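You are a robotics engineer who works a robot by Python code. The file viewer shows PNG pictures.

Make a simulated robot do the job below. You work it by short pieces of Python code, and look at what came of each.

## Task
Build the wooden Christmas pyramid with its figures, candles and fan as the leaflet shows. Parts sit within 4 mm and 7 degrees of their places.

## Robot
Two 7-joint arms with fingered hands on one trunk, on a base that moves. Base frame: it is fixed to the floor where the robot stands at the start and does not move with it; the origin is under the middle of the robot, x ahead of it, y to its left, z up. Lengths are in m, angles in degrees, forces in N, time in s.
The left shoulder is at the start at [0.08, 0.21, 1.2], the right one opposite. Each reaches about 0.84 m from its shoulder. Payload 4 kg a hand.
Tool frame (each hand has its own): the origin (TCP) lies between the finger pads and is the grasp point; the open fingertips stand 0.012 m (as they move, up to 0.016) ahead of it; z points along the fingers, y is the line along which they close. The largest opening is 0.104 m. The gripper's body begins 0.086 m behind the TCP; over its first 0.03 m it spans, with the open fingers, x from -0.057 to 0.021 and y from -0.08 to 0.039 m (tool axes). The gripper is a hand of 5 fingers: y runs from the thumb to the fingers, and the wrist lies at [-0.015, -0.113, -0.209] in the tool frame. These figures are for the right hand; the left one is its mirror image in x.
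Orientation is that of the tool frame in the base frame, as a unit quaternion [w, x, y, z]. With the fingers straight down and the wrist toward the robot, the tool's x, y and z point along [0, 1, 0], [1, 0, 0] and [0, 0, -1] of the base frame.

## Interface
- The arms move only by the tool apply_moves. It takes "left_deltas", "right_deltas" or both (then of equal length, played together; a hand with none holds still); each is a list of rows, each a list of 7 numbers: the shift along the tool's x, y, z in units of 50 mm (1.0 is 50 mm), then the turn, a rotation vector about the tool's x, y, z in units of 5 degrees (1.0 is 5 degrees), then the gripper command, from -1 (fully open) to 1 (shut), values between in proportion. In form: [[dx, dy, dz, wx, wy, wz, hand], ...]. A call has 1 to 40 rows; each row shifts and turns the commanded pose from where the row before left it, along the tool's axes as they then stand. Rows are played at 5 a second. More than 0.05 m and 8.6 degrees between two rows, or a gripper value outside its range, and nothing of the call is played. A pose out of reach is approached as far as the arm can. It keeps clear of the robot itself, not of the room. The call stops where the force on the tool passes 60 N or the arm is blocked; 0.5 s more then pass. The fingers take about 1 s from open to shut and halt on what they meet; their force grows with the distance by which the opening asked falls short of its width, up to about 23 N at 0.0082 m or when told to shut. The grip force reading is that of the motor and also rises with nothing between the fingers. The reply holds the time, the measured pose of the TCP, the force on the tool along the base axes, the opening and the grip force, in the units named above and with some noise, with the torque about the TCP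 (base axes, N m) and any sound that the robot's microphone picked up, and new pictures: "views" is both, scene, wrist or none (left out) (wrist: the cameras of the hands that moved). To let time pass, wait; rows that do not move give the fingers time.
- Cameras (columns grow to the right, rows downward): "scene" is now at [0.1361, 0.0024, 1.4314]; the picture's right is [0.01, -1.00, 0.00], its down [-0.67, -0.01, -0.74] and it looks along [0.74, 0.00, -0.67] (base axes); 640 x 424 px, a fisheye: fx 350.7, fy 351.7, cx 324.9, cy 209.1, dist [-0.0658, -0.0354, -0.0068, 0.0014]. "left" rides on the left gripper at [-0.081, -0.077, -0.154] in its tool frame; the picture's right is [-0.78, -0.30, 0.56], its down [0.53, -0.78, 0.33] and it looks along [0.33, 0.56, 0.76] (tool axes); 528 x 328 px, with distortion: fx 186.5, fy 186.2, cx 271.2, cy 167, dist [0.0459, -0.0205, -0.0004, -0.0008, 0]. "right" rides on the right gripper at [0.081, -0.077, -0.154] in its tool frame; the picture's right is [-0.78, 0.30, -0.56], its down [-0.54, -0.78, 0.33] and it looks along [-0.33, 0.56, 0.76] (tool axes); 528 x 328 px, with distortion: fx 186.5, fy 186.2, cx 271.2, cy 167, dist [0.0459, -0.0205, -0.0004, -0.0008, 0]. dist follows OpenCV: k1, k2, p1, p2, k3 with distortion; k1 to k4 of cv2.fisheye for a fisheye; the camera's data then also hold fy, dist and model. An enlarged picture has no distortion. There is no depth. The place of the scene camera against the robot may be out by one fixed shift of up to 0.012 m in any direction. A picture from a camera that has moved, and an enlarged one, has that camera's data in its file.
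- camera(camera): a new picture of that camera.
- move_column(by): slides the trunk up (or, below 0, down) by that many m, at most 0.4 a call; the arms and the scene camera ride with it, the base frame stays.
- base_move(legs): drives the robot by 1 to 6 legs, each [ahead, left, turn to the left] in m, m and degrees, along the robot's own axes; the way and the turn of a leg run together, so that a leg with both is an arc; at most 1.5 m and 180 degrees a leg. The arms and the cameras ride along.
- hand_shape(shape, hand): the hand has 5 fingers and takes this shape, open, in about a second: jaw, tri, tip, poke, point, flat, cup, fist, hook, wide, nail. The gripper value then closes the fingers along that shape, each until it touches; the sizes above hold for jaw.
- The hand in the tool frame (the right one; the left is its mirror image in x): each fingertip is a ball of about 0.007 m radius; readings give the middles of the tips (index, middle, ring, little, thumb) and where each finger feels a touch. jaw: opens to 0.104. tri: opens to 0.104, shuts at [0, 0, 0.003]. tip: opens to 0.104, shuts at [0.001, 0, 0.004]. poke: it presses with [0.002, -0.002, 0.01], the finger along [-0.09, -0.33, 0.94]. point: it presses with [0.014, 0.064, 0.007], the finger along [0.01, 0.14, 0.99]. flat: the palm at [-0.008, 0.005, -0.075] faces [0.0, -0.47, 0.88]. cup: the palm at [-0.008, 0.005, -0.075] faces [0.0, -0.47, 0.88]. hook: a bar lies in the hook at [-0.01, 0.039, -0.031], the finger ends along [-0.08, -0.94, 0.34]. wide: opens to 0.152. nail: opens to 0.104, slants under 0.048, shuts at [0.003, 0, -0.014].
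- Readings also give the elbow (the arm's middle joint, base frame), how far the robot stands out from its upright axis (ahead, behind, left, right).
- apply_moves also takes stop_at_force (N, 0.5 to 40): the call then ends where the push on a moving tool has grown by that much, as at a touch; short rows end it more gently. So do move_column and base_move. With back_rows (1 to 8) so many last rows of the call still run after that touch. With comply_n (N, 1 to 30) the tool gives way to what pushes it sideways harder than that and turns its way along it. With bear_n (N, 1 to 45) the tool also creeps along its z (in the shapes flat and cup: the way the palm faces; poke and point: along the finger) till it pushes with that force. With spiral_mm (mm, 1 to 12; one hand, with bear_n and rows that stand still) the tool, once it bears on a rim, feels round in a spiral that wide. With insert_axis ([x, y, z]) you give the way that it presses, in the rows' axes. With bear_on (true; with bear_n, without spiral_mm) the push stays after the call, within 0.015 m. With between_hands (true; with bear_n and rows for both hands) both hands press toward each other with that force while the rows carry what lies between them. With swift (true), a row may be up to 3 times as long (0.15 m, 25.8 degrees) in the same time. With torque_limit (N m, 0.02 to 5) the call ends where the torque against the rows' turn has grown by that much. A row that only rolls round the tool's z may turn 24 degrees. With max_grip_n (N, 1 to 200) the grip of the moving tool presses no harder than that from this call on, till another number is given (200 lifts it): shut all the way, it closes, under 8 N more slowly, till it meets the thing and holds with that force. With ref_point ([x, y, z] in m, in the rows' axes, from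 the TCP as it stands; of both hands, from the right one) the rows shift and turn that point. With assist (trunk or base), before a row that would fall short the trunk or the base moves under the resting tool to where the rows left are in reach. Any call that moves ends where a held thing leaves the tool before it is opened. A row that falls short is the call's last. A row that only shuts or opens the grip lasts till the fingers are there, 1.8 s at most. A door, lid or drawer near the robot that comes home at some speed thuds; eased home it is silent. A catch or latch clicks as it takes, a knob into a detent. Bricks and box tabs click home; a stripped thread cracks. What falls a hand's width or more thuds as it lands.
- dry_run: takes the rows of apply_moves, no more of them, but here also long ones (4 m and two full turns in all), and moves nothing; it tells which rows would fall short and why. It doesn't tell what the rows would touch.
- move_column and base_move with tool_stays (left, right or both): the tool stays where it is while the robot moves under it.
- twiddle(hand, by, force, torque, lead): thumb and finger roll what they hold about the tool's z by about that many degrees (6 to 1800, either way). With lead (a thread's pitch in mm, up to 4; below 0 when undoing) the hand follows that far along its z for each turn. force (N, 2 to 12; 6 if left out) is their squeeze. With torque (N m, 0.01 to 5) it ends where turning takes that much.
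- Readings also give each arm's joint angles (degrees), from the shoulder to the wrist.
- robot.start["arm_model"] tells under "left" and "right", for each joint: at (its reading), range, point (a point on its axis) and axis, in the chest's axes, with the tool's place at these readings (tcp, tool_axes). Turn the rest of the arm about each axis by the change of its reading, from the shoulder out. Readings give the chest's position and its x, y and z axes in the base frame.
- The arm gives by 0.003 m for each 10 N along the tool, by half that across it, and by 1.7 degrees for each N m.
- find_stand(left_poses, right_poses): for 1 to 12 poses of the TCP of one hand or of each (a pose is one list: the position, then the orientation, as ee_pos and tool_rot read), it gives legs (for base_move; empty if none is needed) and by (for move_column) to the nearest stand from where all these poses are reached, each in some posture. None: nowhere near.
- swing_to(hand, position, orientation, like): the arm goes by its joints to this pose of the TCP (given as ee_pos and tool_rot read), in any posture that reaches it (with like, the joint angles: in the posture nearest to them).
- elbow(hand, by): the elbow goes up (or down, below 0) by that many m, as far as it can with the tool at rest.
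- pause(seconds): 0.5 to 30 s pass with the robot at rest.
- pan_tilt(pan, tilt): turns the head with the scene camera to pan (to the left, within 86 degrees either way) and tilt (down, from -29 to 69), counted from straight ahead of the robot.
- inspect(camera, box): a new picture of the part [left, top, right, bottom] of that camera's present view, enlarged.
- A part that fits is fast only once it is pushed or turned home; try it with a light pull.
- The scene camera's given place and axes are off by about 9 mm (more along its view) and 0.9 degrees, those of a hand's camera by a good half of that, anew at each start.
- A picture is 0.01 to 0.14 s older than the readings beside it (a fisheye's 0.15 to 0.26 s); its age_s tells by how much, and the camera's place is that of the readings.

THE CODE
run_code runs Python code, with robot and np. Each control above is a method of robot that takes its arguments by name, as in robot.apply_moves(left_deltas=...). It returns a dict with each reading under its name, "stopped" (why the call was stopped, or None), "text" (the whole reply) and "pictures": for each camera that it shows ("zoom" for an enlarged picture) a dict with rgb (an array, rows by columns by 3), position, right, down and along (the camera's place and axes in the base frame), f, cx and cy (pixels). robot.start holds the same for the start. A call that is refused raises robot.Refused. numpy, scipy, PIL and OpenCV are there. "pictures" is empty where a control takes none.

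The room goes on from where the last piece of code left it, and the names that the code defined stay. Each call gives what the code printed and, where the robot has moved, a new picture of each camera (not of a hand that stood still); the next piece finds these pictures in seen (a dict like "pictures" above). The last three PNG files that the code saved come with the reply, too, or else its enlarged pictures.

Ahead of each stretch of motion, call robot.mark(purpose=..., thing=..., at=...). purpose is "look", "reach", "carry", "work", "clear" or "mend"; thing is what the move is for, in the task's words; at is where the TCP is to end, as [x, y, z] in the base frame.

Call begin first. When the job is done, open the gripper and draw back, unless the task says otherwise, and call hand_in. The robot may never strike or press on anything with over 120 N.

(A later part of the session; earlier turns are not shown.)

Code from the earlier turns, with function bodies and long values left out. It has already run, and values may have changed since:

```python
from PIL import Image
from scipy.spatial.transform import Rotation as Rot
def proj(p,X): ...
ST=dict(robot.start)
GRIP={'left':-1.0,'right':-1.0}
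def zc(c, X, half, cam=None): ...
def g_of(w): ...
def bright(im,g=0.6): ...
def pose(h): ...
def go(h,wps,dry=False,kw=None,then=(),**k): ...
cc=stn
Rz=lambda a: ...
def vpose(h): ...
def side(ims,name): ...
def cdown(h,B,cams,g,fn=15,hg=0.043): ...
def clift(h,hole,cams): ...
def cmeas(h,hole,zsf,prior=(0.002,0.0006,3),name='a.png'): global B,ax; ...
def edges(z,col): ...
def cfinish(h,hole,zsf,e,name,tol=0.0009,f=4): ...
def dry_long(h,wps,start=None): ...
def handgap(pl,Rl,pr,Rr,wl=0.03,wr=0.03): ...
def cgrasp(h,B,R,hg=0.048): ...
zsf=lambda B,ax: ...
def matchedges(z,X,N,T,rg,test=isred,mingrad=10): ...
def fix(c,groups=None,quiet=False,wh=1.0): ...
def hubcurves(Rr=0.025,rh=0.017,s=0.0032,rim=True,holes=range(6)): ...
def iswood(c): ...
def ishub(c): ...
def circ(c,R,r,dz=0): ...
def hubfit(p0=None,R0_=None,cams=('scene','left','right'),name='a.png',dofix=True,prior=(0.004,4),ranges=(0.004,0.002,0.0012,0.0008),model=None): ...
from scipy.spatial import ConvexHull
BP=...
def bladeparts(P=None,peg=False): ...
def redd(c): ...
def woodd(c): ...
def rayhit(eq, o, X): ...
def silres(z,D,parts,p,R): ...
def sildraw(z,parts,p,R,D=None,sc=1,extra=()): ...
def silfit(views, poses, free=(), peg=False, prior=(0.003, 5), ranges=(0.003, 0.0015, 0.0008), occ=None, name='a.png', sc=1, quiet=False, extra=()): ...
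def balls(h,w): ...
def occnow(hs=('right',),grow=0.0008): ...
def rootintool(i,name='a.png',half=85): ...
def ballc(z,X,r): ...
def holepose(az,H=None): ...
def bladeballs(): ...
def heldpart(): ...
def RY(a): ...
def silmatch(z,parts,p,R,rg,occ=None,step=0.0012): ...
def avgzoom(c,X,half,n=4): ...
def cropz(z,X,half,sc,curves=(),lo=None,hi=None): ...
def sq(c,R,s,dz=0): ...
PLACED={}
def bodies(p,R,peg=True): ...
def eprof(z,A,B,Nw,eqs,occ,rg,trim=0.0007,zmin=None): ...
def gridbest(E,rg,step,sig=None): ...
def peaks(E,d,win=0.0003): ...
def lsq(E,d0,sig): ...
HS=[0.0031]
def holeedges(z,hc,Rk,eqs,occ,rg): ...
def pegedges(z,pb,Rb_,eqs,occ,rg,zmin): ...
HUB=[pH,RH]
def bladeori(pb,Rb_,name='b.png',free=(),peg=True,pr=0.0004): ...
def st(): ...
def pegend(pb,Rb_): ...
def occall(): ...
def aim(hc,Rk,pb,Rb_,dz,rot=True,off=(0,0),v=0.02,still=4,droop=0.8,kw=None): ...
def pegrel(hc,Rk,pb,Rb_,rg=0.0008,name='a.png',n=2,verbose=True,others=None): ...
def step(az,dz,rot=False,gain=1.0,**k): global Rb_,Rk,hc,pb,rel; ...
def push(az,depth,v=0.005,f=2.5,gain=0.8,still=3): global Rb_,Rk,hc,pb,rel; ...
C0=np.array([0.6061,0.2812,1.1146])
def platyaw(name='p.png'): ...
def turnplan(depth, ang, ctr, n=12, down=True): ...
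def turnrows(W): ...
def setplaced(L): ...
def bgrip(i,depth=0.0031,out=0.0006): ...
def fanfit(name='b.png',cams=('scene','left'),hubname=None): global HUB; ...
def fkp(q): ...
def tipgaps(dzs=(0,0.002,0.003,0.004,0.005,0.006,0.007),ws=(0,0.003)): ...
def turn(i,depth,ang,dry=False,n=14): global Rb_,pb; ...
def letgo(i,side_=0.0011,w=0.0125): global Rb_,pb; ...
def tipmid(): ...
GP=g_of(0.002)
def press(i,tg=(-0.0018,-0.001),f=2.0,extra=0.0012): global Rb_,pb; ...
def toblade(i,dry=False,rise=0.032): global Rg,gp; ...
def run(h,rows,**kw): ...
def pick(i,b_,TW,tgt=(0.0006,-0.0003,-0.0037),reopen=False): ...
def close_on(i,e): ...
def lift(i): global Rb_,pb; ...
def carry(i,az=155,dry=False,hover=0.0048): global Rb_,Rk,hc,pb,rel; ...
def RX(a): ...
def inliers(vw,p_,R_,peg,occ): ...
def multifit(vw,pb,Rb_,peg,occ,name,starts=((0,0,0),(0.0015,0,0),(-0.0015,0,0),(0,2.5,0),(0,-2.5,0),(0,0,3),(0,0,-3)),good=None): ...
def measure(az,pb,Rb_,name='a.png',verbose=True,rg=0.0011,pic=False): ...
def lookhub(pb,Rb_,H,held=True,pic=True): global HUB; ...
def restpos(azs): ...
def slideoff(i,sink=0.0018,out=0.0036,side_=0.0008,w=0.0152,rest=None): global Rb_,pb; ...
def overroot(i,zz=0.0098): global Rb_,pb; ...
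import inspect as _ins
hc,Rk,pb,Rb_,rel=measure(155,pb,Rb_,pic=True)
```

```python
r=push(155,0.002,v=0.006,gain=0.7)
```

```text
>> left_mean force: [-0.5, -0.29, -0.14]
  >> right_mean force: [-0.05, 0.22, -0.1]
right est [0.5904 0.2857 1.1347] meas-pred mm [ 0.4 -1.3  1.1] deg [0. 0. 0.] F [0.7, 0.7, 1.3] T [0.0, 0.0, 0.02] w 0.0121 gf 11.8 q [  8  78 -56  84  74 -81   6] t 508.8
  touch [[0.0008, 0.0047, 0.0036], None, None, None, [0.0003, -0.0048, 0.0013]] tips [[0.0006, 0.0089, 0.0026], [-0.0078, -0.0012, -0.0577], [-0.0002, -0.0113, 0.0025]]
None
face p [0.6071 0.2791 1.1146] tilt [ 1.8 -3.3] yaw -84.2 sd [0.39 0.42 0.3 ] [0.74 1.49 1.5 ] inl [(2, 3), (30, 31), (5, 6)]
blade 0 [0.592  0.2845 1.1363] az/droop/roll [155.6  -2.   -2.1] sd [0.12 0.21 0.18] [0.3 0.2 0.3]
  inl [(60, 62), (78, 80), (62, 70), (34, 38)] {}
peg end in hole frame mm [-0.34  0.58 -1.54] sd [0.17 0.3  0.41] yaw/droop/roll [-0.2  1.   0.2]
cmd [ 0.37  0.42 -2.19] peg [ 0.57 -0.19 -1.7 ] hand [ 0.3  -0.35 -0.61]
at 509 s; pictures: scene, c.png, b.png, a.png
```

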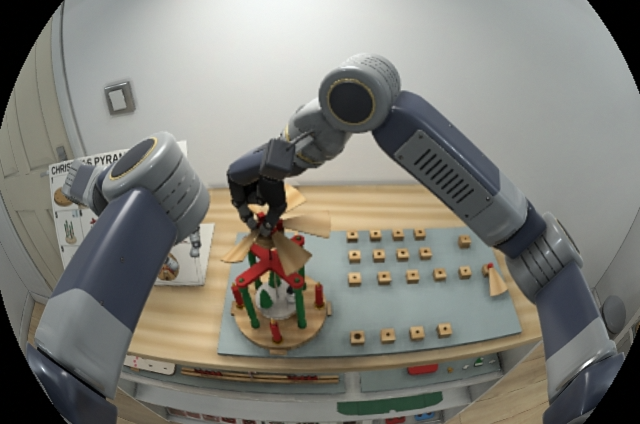

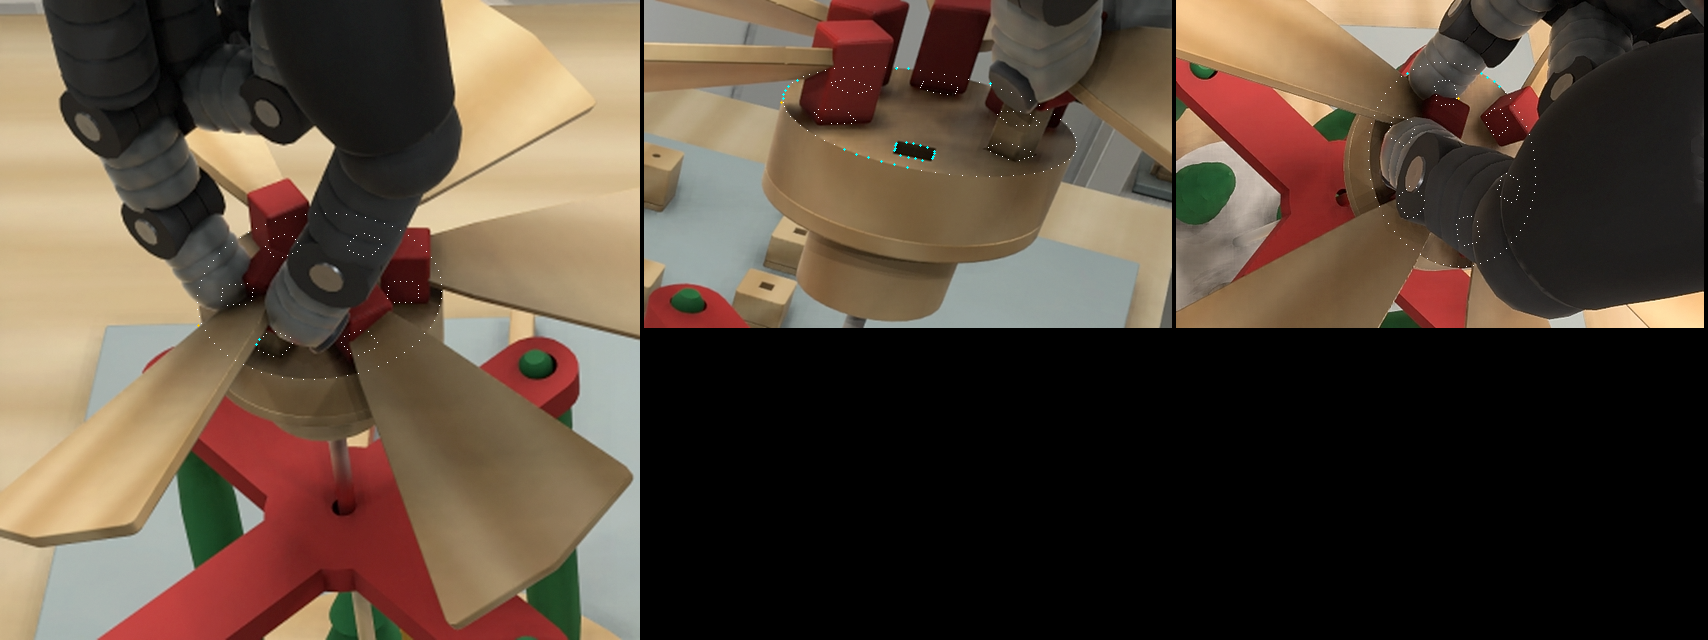

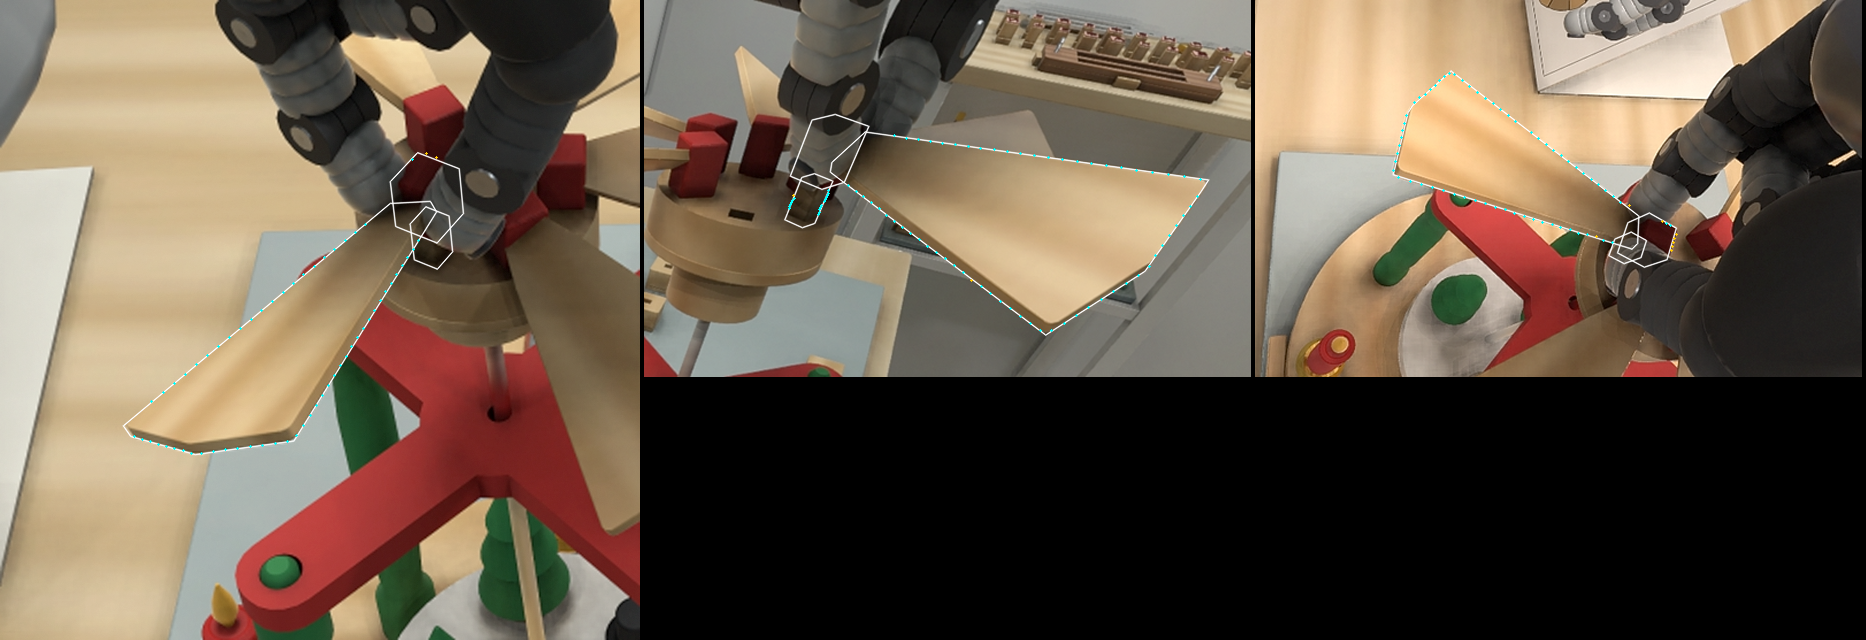

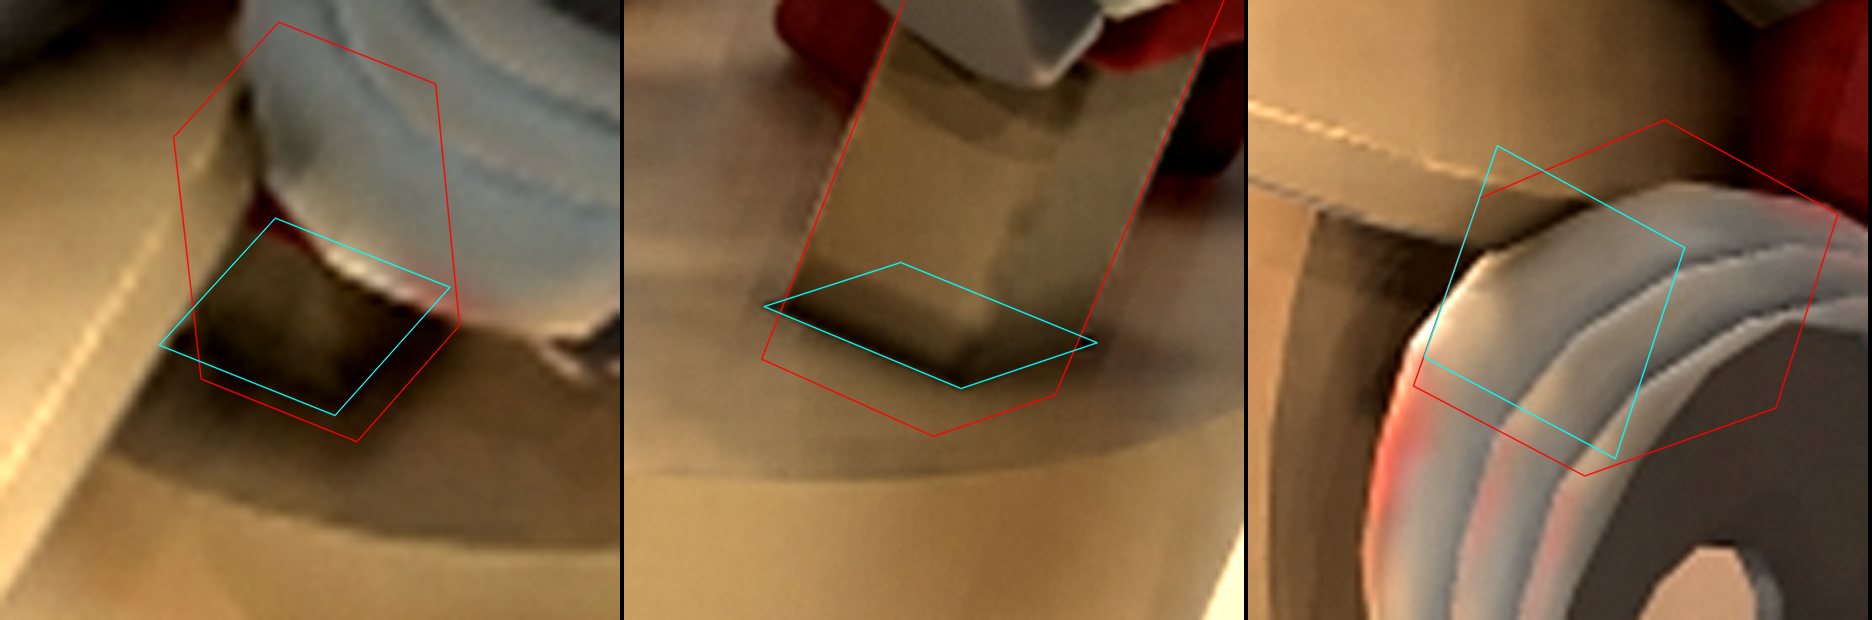

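```python
tipgaps()
r=turn(4,0.005,59.5)
fanfit(name=None);tipgaps()
```

```text
tips in blade frame [[2.1, -10.0, -2.9], [1.7, 10.2, -3.0]]
3 thumb [  0.5 -10.6   5.3] gap [[0.8, -0.5, -1.0, -1.4, -1.6, -1.6, -1.7], [-0.1, -1.6, -2.3, -2.7, -3.0, -3.1, -3.1]]
every row is in reach
  >> left_mean force: [0.01, 0.11, -0.18]
  >> right_mean force: [0.0, -0.31, 0.03]
right est [0.5936 0.2708 1.1312] meas-pred mm [ 0.3  0.5 -0.1] deg [-0.1  0.3 -0.1] F [0.6, -0.4, 0.1] T [-0.01, -0.01, -0.01] w 0.0107 gf 11.8 q [  -6   85  -51   45   99 -106  -65] t 513.0
  touch [[0.001, 0.0043, 0.0024], None, None, None, [0.0013, -0.0054, 0.0022]] tips [[0.0006, 0.0089, 0.0026], [-0.0078, -0.0012, -0.0577], [0.0014, -0.0114, 0.0018]]
None
face p [0.6086 0.2818 1.1142] tilt [ 2.2 -0.6] yaw -25.1 sd [0.79 1.08 1.19] [3.24 2.19 3.54] inl [(3, 8), (5, 8), (0, 0)]
blade 0 [0.5952 0.272  1.1323] az/droop/roll [-146.1   -1.6   -1.5] sd [0.17 0.21 0.25] [0.4 0.3 0.3]
  inl [(68, 68), (52, 52), (58, 69)] {}
root foot in hole frame mm [ 0.11 -0.07  5.32] yaw/droop/roll [-1.  -0.1  0.2]
face p [0.6085 0.2834 1.1132] tilt [-1.2  0.1] yaw -24.1 sd [0.54 0.81 0.5 ] [2.05 2.65 3.36] inl [(4, 11), (11, 12)]
 blade 1 az 95.2 foot in hole mm [-1.2 -1.2  1.8] yaw/droop/roll [-0.5  5.9  2.9]
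 blade 2 az 36.1 foot in hole mm [ 0.2 -1.1  1.3] yaw/droop/roll [0.3 4.9 0.7]
 blade 3 az 333.9 foot in hole mm [ 1.6 -2.4  0.9] yaw/droop/roll [-2.   5.8 -3.6]
 blade 4 az 273.9 foot in hole mm [2.3 0.4 2.1] yaw/droop/roll [-2.1  2.8 -2. ]
tips in blade frame [[1.8, -10.7, -3.1], [2.6, 9.6, -2.7]]
3 thumb [  0.2 -12.8   1.7] gap [[1.1, 0.9, 0.9, 0.9, 0.8, 0.8, 0.8], [-0.4, -0.6, -0.6, -0.6, -0.6, -0.7, -0.7]]
at 513 s; pictures: scene, right, c.png, b.png
```

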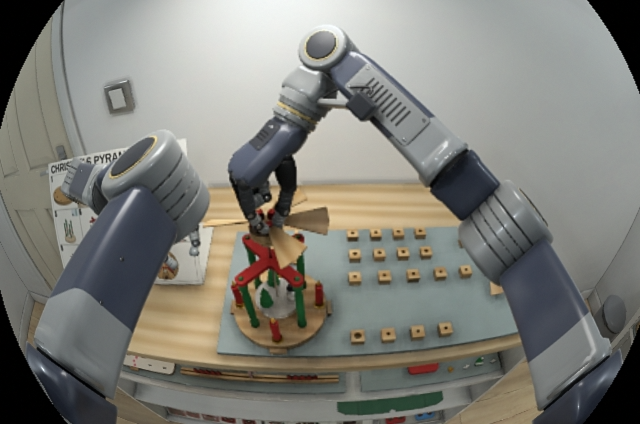

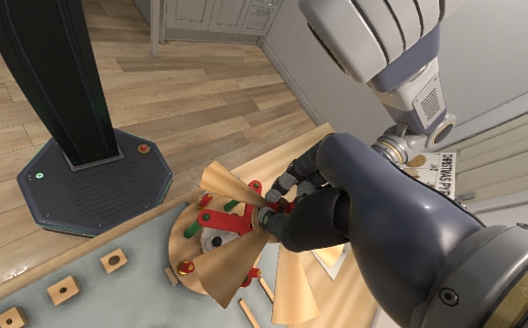

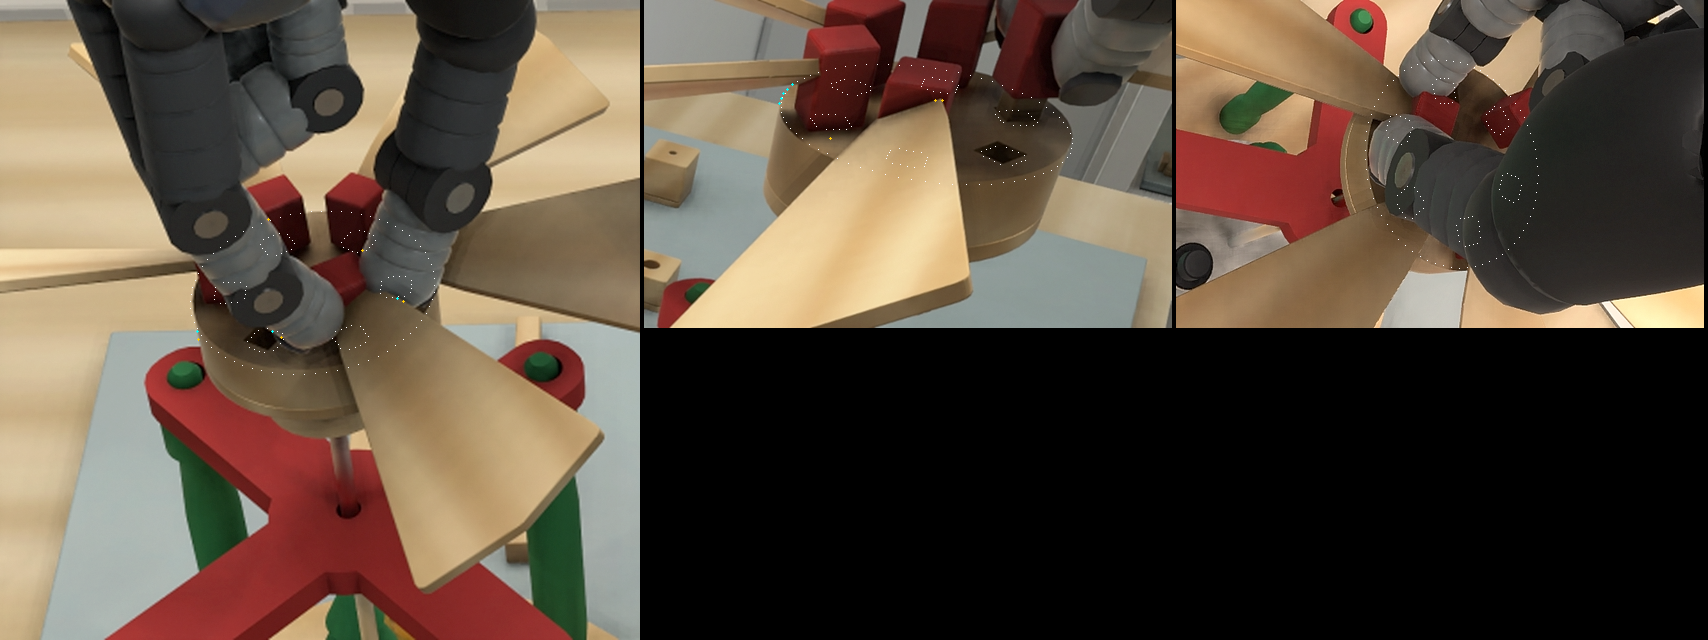

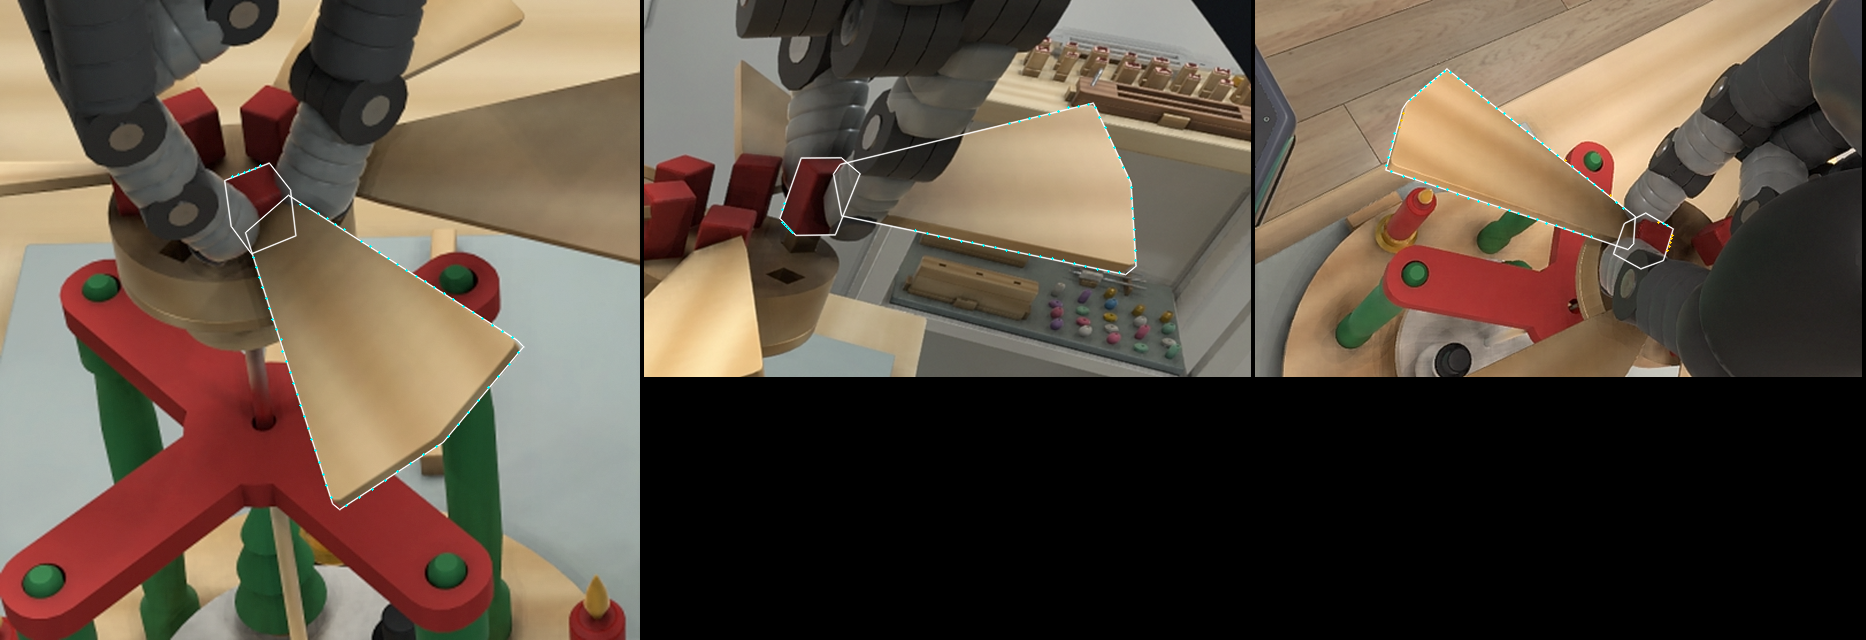

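```python
FOOT=np.array([0.00035,0.00005,0.0008]);DROOP=2.45
def seat(H,k,e=(0,0,0)):
    Rk=H[1]@Rz(60*k);R_=Rk@Rz(e[2])@RY(DROOP+e[1])@RX(e[0]);return H[0]+0.017*Rk[:,0]+Rk@FOOT+R_[:,2]*BP['h'],R_
def fanrigid(p0,R0,cams=('scene','left'),prior=(0.002,4),ranges=(0.003,0.0015,0.0008,0.0006),name=None,extra=(),quiet=False,keep=True):
    y0=np.degrees(np.arctan2(R0[1,0],R0[0,0]));ks=[round((np.degrees(np.arctan2(R_[1,0],R_[0,0]))-y0)/60) for p_,R_ in PLACED.values()];n=len(ks)
    def un(x):
        H=(p0+x[:3],Rot.from_rotvec(x[3:6]).as_matrix()@R0);return H,[seat(H,k,np.degrees(x[6+3*i:9+3*i])) for i,k in enumerate(ks)]
    x=np.zeros(6+3*n);pri=np.r_[[prior[0]]*3,[np.radians(prior[1])]*3,np.tile(np.radians([1.2,0.25,0.4]),n)];H,ps=un(x)
    vw=[(zc(c,p_+R_@[0.03,0,-0.006],{'scene':40,'left':85,'right':85}[c]),i) for i,(p_,R_) in enumerate(ps) for c in cams];vw=[v for v in vw if v[0] is not None];Z=[cc(z) for z,_ in vw]
    X0,r0=occnow(hs=('right','left'));Xb,rb=bladeballs();pa=bladeparts()
    for rg in ranges:
        H,ps=un(x);D=[]
        for z,i in vw:
            oth=[q for j,q in enumerate(ps) if j!=i]+list(extra)
            D.append(silmatch(z,pa,*ps[i],rg,(np.vstack([X0]+[p2+Xb@R2.T for p2,R2 in oth]),np.concatenate([r0]+[rb+0.001]*len(oth)))))
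        def res(x):
            H,ps=un(x);return np.concatenate([silres(zq,d,pa,*ps[i]) for zq,d,(_,i) in zip(Z,D,vw) if len(d)])
        for it in range(4):
            s=res(x);J=np.array([(res(x+e*1e-6)-s)/1e-6 for e in np.eye(len(x))]).T;w=1/(1+(s/(rg*0.45))**2)**2/0.0003**2*0.15
            A=J.T@(J*w[:,None])+np.diag(1/pri**2);x=x+np.linalg.solve(A,-J.T@(w*s)-x/pri**2)
    H,ps=un(x);sd=np.sqrt(np.diag(np.linalg.inv(A)));zz=H[1][:,2]
    if not quiet:
        print('fan p',H[0].round(4),'tilt',np.degrees(zz[:2]).round(1),'yaw',round(np.degrees(np.arctan2(H[1][1,0],H[1][0,0])),1),'sd',(sd[:3]*1e3).round(2),np.degrees(sd[3:6]).round(2),'rolls',np.degrees(x[6::3]).round(1))
        print('  inl',[(z['cam'][0]+str(i),int((np.abs(silres(zq,d,pa,*ps[i]))<0.0003).sum()) if len(d) else 0,len(d)) for zq,d,(z,i) in zip(Z,D,vw)])
    if name:
        ims=[]
        for c,hf in(('scene',72),('left',130)):
            z=zc(c,H[0],hf);im=Image.fromarray(np.clip(z['rgb'],0,255).astype(np.uint8));dr=ImageDraw.Draw(im)
            for p_,R_ in ps:
                for V,_ in pa:
                    U=proj(cc(z),p_+V@R_.T);hv=ConvexHull(U).vertices;dr.line([tuple(U[k]) for k in np.r_[hv,hv[0]]],fill=(0,255,255))
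            for k in range(6):
                Rk=H[1]@Rz(60*k)
                if k not in[q%6 for q in ks]:dr.line([tuple(u) for u in proj(cc(z),sq(H[0]+0.017*Rk[:,0],Rk,HS[0]))],fill=(0,255,0))
            ims.append(im)
        side(ims,name)
    if keep:
        HUB[:]=list(H);setplaced(ps)
    return H
from PIL import Image,ImageDraw
for c in('scene','left','right'):fix(c,quiet=True)
H0=(np.array([0.6086,0.2818,1.1144]),Rot.from_rotvec(np.radians([0.6,2.2,0])).as_matrix()@Rz(-25.3))
H=fanrigid(*H0,extra=[(pb,Rb_)],keep=False,ranges=(0.005,0.003,0.0015,0.0008,0.0006))
H=fanrigid(*H,extra=[(pb,Rb_)],name='a.png')
hc_,Rk_=holepose(214);print('root foot in hole frame mm',(Rk_.T@(pb-Rb_[:,2]*BP['h']-hc_)*1e3).round(2),'yaw/droop/roll',Rot.from_matrix(Rk_.T@Rb_).as_euler('ZYX',degrees=True).round(1))
tipgaps()
```

```text
fan p [0.6091 0.2815 1.1146] tilt [3.4 0.5] yaw -26.9 sd [0.13 0.14 0.12] [0.15 0.23 0.2 ] rolls [ 0.4 -0.3 -1.1 -1.1]
  inl [('s0', 51, 52), ('l0', 80, 84), ('s1', 4, 4), ('l1', 75, 82), ('s2', 38, 39), ('l2', 69, 73), ('s3', 57, 58), ('l3', 28, 36)]
fan p [0.6091 0.2815 1.1146] tilt [3.4 0.4] yaw -26.9 sd [0.13 0.14 0.12] [0.15 0.22 0.2 ] rolls [ 0.4 -0.3 -1.1 -1.3]
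  inl [('s0', 52, 52), ('l0', 79, 83), ('s1', 4, 4), ('l1', 70, 79), ('s2', 39, 39), ('l2', 69, 73), ('s3', 57, 59), ('l3', 35, 36)]
Traceback (most recent call last):
  File "code301", line 44, in <module>
    H=fanrigid(*H,extra=[(pb,Rb_)],name='a.png')
  File "code301", line 36, in fanrigid
    side(ims,name)
    ~~~~^^^^^^^^^^
  File "code56", line 57, in side
    h=max(i.shape[0] for i in ims);save(np.hstack([np.pad(i,((0,h-i.shape[0]),(0,4),(0,0))) for i in ims]),name)
  File "code56", line 57, in <genexpr>
    h=max(i.shape[0] for i in ims);save(np.hstack([np.pad(i,((0,h-i.shape[0]),(0,4),(0,0))) for i in ims]),name)
          ^^^^^^^
AttributeError: 'Image' object has no attribute 'shape'. Did you mean: 'save'?
at 513 s; pictures: 7869_zoom.png, 7873_zoom.png, 7875_zoom.png
```

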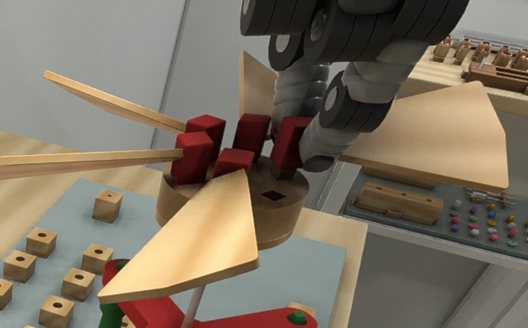

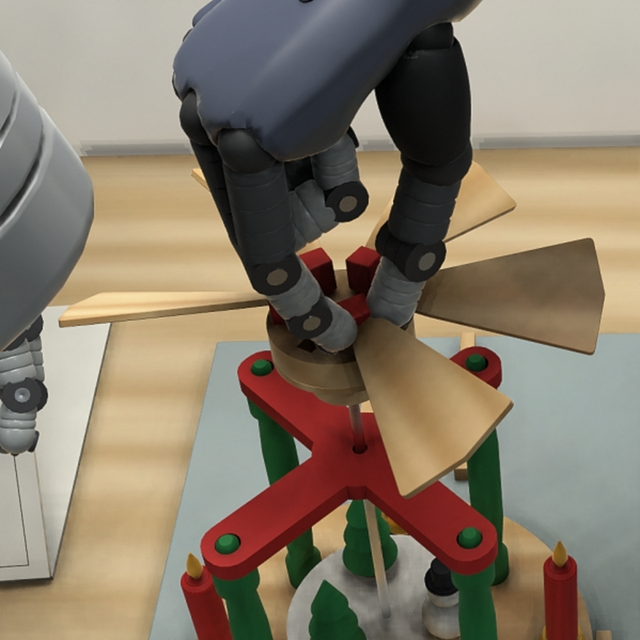

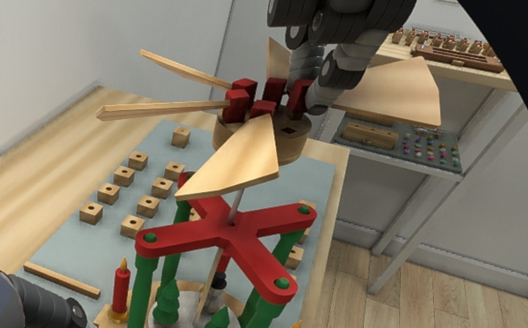

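```python
src=_ins.getsource(fanrigid).replace("ims.append(im)","ims.append(np.array(im))")
exec(src)
H=fanrigid(*H,extra=[(pb,Rb_)],name='a.png')
hc_,Rk_=holepose(214);print('root foot in hole frame mm',(Rk_.T@(pb-Rb_[:,2]*BP['h']-hc_)*1e3).round(2),'yaw/droop/roll',Rot.from_matrix(Rk_.T@Rb_).as_euler('ZYX',degrees=True).round(1))
tipgaps()
print(restpos([213+60*k for k in range(5)]),C0)
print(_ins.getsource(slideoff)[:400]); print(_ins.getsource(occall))
```

```text
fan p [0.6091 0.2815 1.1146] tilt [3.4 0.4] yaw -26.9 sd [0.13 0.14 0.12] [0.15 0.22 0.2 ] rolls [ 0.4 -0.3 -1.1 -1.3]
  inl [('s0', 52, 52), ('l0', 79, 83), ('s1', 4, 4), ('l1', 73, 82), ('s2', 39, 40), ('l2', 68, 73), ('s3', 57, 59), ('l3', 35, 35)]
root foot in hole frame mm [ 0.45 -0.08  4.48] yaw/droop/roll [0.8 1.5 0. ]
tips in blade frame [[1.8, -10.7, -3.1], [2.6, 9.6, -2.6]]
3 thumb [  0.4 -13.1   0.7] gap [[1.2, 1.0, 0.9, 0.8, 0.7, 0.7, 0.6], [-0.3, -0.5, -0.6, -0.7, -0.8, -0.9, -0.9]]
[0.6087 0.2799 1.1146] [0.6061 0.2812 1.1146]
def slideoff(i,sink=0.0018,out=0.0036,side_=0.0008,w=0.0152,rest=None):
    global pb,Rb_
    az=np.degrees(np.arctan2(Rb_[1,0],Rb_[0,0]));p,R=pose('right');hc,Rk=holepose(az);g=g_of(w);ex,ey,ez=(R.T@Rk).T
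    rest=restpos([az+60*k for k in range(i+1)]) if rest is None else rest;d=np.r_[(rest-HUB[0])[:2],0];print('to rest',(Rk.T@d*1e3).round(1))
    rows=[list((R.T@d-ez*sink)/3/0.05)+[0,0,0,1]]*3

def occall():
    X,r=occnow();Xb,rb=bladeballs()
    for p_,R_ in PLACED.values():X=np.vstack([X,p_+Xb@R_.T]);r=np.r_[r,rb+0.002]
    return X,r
at 513 s; pictures: a.png
```

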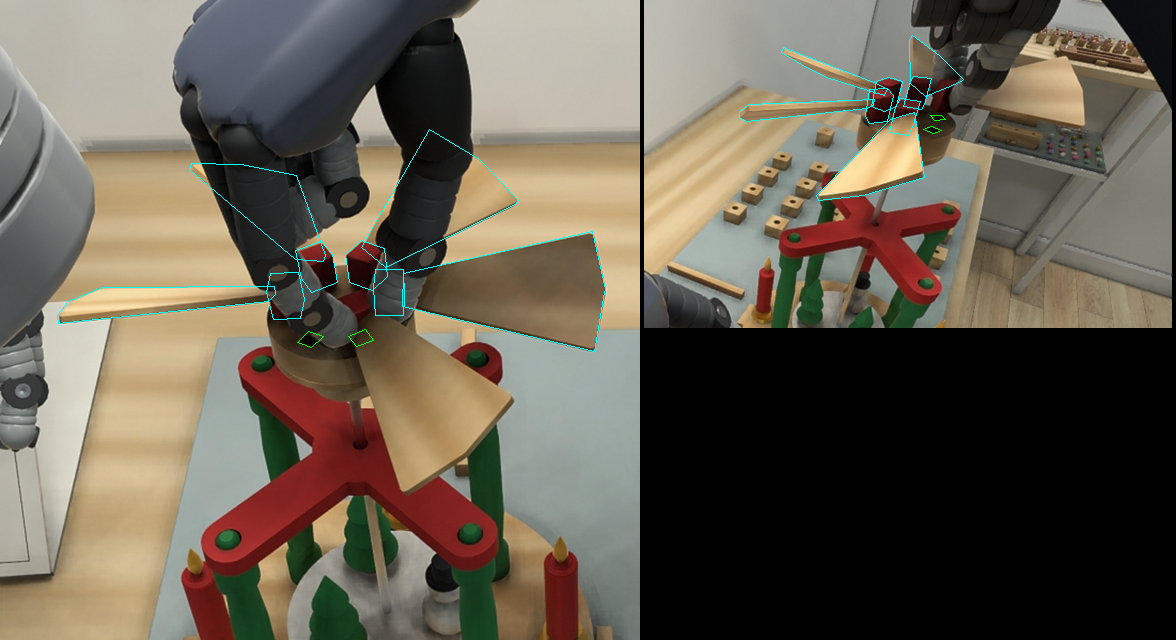

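```python
hubfit_old=hubfit
def hubfit(p0=None,R0_=None,cams=None,name='a.png',dofix=True,prior=(0.002,4),ranges=None,model=None):
    if dofix:
        for c in('scene','left'):fix(c,quiet=True)
    return fanrigid(np.array(p0),np.array(R0_),name=name,extra=[(pb,Rb_)] if len(PLACED)<NOW[0]+1 else [],ranges=(0.004,0.002,0.001,0.0006))
NOW=[4]
r=slideoff(4,sink=0.0014)
```

```text
to rest [ 1.2  1.1 -0. ]
  >> left_mean force: [-0.05, 0.14, 0.08]
  >> right_mean force: [0.13, -0.17, -0.07]
right est [0.5891 0.268  1.1298] meas-pred mm [-1.6  0.3 -0.4] deg [-0.1  0.2 -0.1] F [0.1, -0.2, -0.3] T [0.0, 0.0, 0.0] w 0.0155 gf 0.0 q [  -5   84  -51   47   99 -106  -64] t 514.7
touch None [[0.0, 0.0104, 0.003], [-0.0004, -0.0127, 0.002]]
fan p [0.6068 0.2795 1.1146] tilt [ 2.3 -1. ] yaw -26.6 sd [0.13 0.15 0.12] [0.15 0.22 0.2 ] rolls [ 0.3 -1.  -1.  -1. ]
  inl [('s0', 50, 50), ('l0', 74, 82), ('s1', 1, 1), ('l1', 75, 81), ('s2', 46, 46), ('l2', 69, 73), ('s3', 57, 61), ('l3', 33, 37)]
blade 0 [0.5922 0.2688 1.1312] az/droop/roll [-146.9    2.6   -2.8] sd [0.15 0.19 0.19] [0.4 0.2 0.2]
  inl [(71, 72), (61, 62), (62, 79)] {}
root foot in hole frame mm [0.59 0.14 3.93] yaw/droop/roll [-0.2  4.  -0.7]
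fan p [0.6068 0.2795 1.1146] tilt [ 2.3 -1. ] yaw -26.6 sd [0.14 0.16 0.12] [0.15 0.23 0.2 ] rolls [ 0.3 -1.  -1.  -1. ]
  inl [('s0', 50, 50), ('l0', 75, 83), ('s1', 1, 1), ('l1', 73, 79), ('s2', 46, 46), ('l2', 69, 73), ('s3', 53, 61), ('l3', 32, 37)]
 blade 1 az 93.1 foot in hole mm [0.4 0.2 0.8] yaw/droop/roll [-0.4  2.3  0.4]
 blade 2 az 33.6 foot in hole mm [0.2 0.  0.8] yaw/droop/roll [ 0.1  2.3 -0.9]
 blade 3 az 333.2 foot in hole mm [0.3 0.1 0.7] yaw/droop/roll [-0.2  2.3 -1.2]
 blade 4 az 273.2 foot in hole mm [0.6 0.2 0.7] yaw/droop/roll [-0.1  2.3 -1.1]
tips in blade frame [[2.0, -12.5, -3.9], [1.3, 10.6, -2.9]]
3 thumb [  1.1 -12.   -0.1] gap [[0.1]]
at 515 s; pictures: scene, right, c.png, b.png
```

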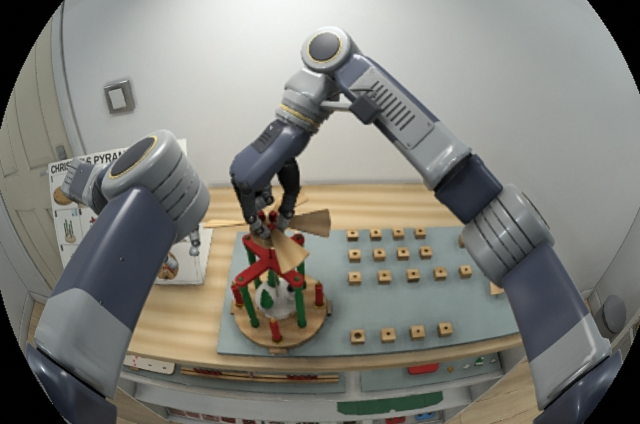

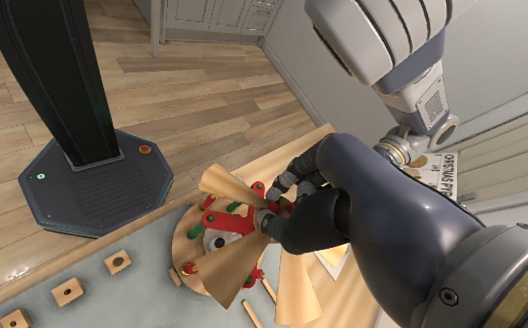

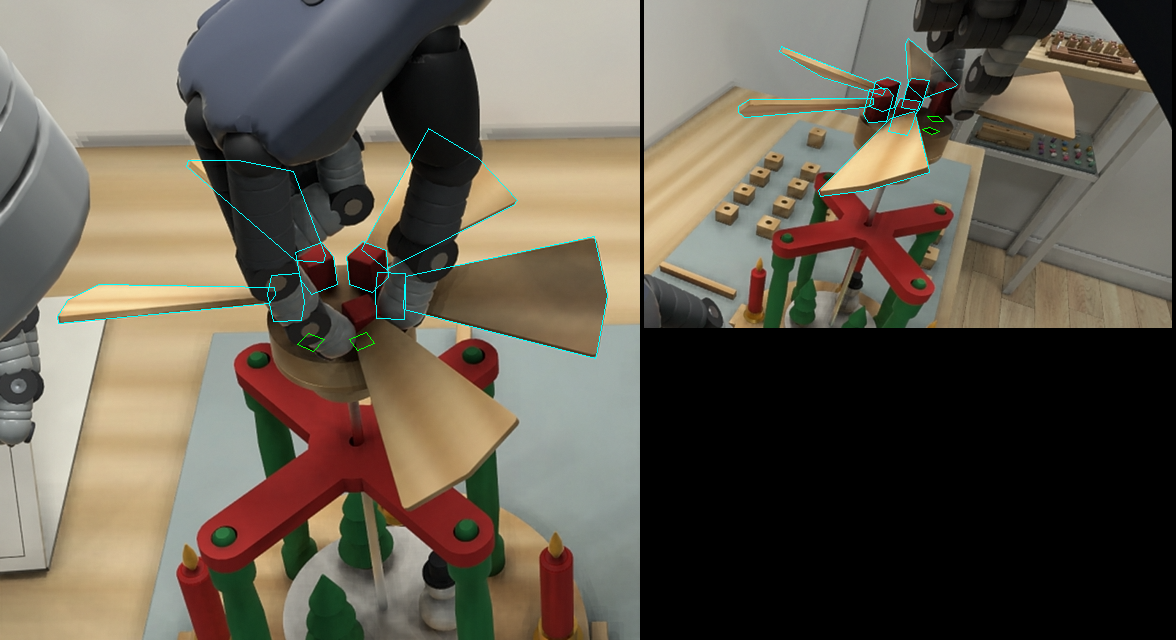

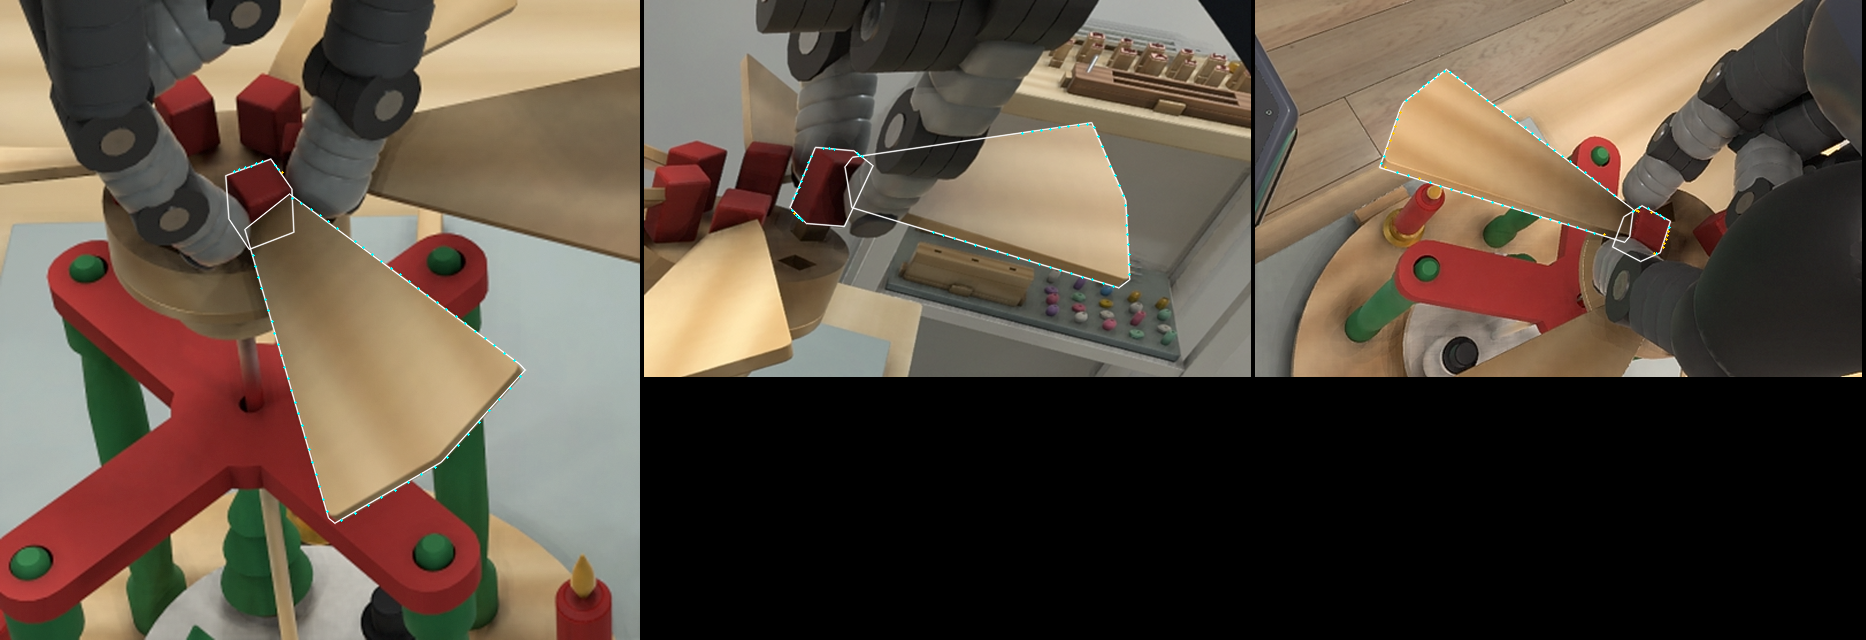

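```python
r=robot.camera(camera='right');print({k:r[k] for k in r if k.startswith('right_') and k in('right_gripper_width','right_fingertips','right_touch','right_gripper_force')})
ims=[np.clip(zc(c,pb-[0,0,0.004],h)['rgb'],0,255).astype(np.uint8) for c,h in(('scene',18),('left',30),('right',30))];side([bright(i) if False else i for i in ims],'a.png')
```

```text
{}
at 515 s; pictures: a.png
```

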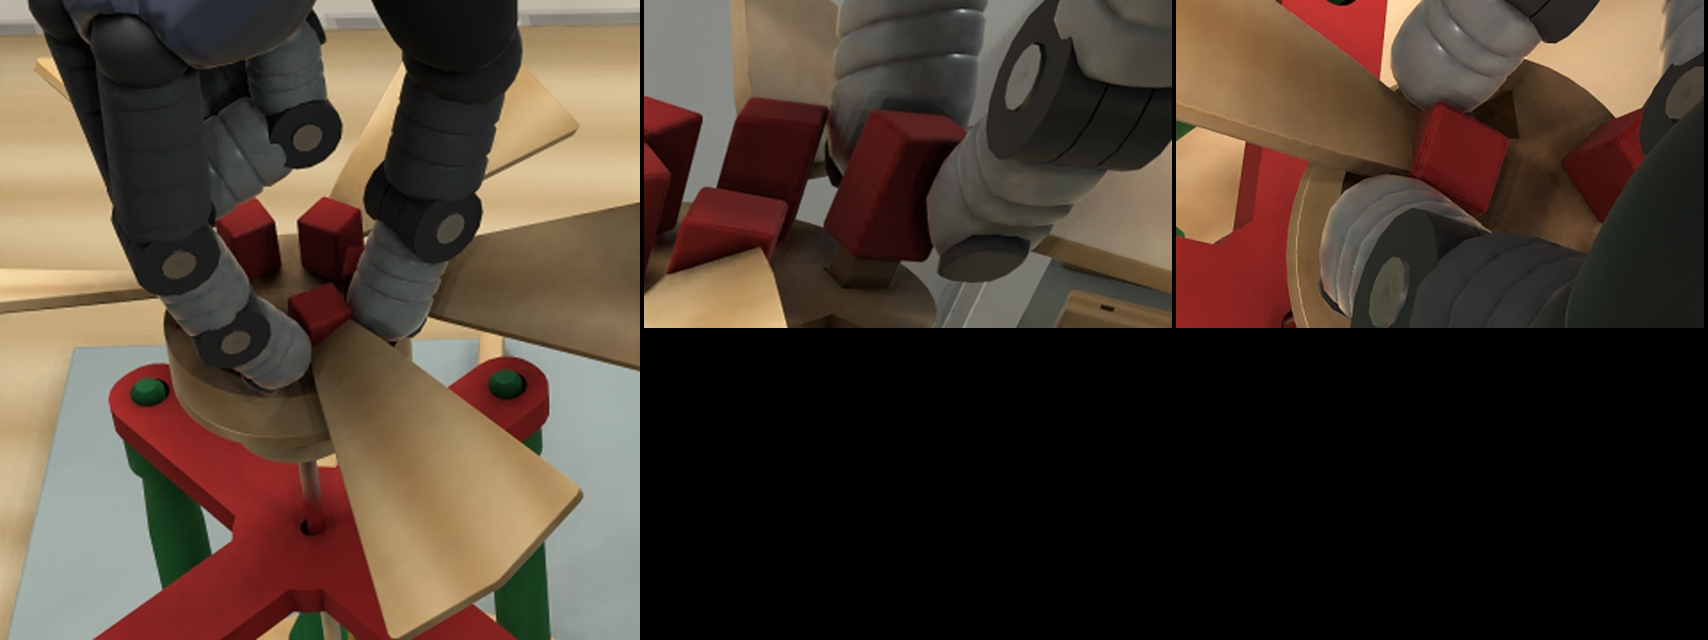

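```python
def overroot(i,zz=0.0098,w=None,o=0.002):
    global pb,Rb_
    p,R=pose('right');pv,Rv=vpose('right');m=pv+Rv@np.array([0.003,0.0035,0.0040]);tg=pb+Rb_@[-0.0015,-0.001,zz];d=tg-m;g0=GRIP['right'] if w is None else g_of(w);ex=np.r_[Rb_[:2,0],0]
    robot.mark(purpose='work',thing=f'blade {i+1}',at=[round(float(x),4) for x in p+d-[0,0,0.006]])
    wps=[(p+ex*o+[0,0,0.0005],None,g0,0.012),(p+ex*o+[0,0,d[2]*0.7],None,g0),(p+ex*0.0005+[0,0,d[2]+0.002],None,g0),(p+d+[0,0,0.001],None,GP)]
    r=go('right',wps,v=0.03,blend=0.002,then=[[0,0,0,0,0,0,GP]]*3)
    pb,Rb_=lookhub(pb,Rb_,HUB,held=False);pv,Rv=vpose('right');print('tips',((pv+np.array(ST['right_fingertips'])[[0,4]]@Rv.T-pb)@Rb_*1e3).round(1).tolist())
r=overroot(4,w=0.019,o=0.0035)
```

```text
>> left_mean force: [-0.03, -0.02, 0.01]
  >> right_mean force: [-0.14, 0.12, -0.01]
right est [0.5961 0.2669 1.145 ] meas-pred mm [-2.   0.1 -0.3] deg [-0.   0.1 -0.1] F [0.9, 0.4, -0.2] T [-0.01, -0.01, -0.01] w 0.0 gf 11.9 q [  -6   87  -52   44  100 -107  -65] t 517.2
fan p [0.6088 0.2809 1.1146] tilt [ 3.2 -0.5] yaw -26.7 sd [0.12 0.13 0.11] [0.14 0.21 0.19] rolls [ 0.3 -0.4 -1.  -1.1]
  inl [('s0', 68, 69), ('l0', 81, 83), ('s1', 10, 10), ('l1', 79, 82), ('s2', 29, 29), ('l2', 70, 73), ('s3', 66, 66), ('l3', 41, 44)]
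blade 0 [0.5942 0.2703 1.1315] az/droop/roll [-147.     2.3   -3.1] sd [0.13 0.16 0.15] [0.4 0.2 0.2]
  inl [(72, 73), (92, 93), (65, 68)] {}
root foot in hole frame mm [0.66 0.03 3.92] yaw/droop/roll [-0.2  4.7 -0.9]
tips [[1.0, -0.6, 9.6], [-2.0, 7.1, 10.2]]
at 517 s; pictures: scene, right, c.png, b.png
```

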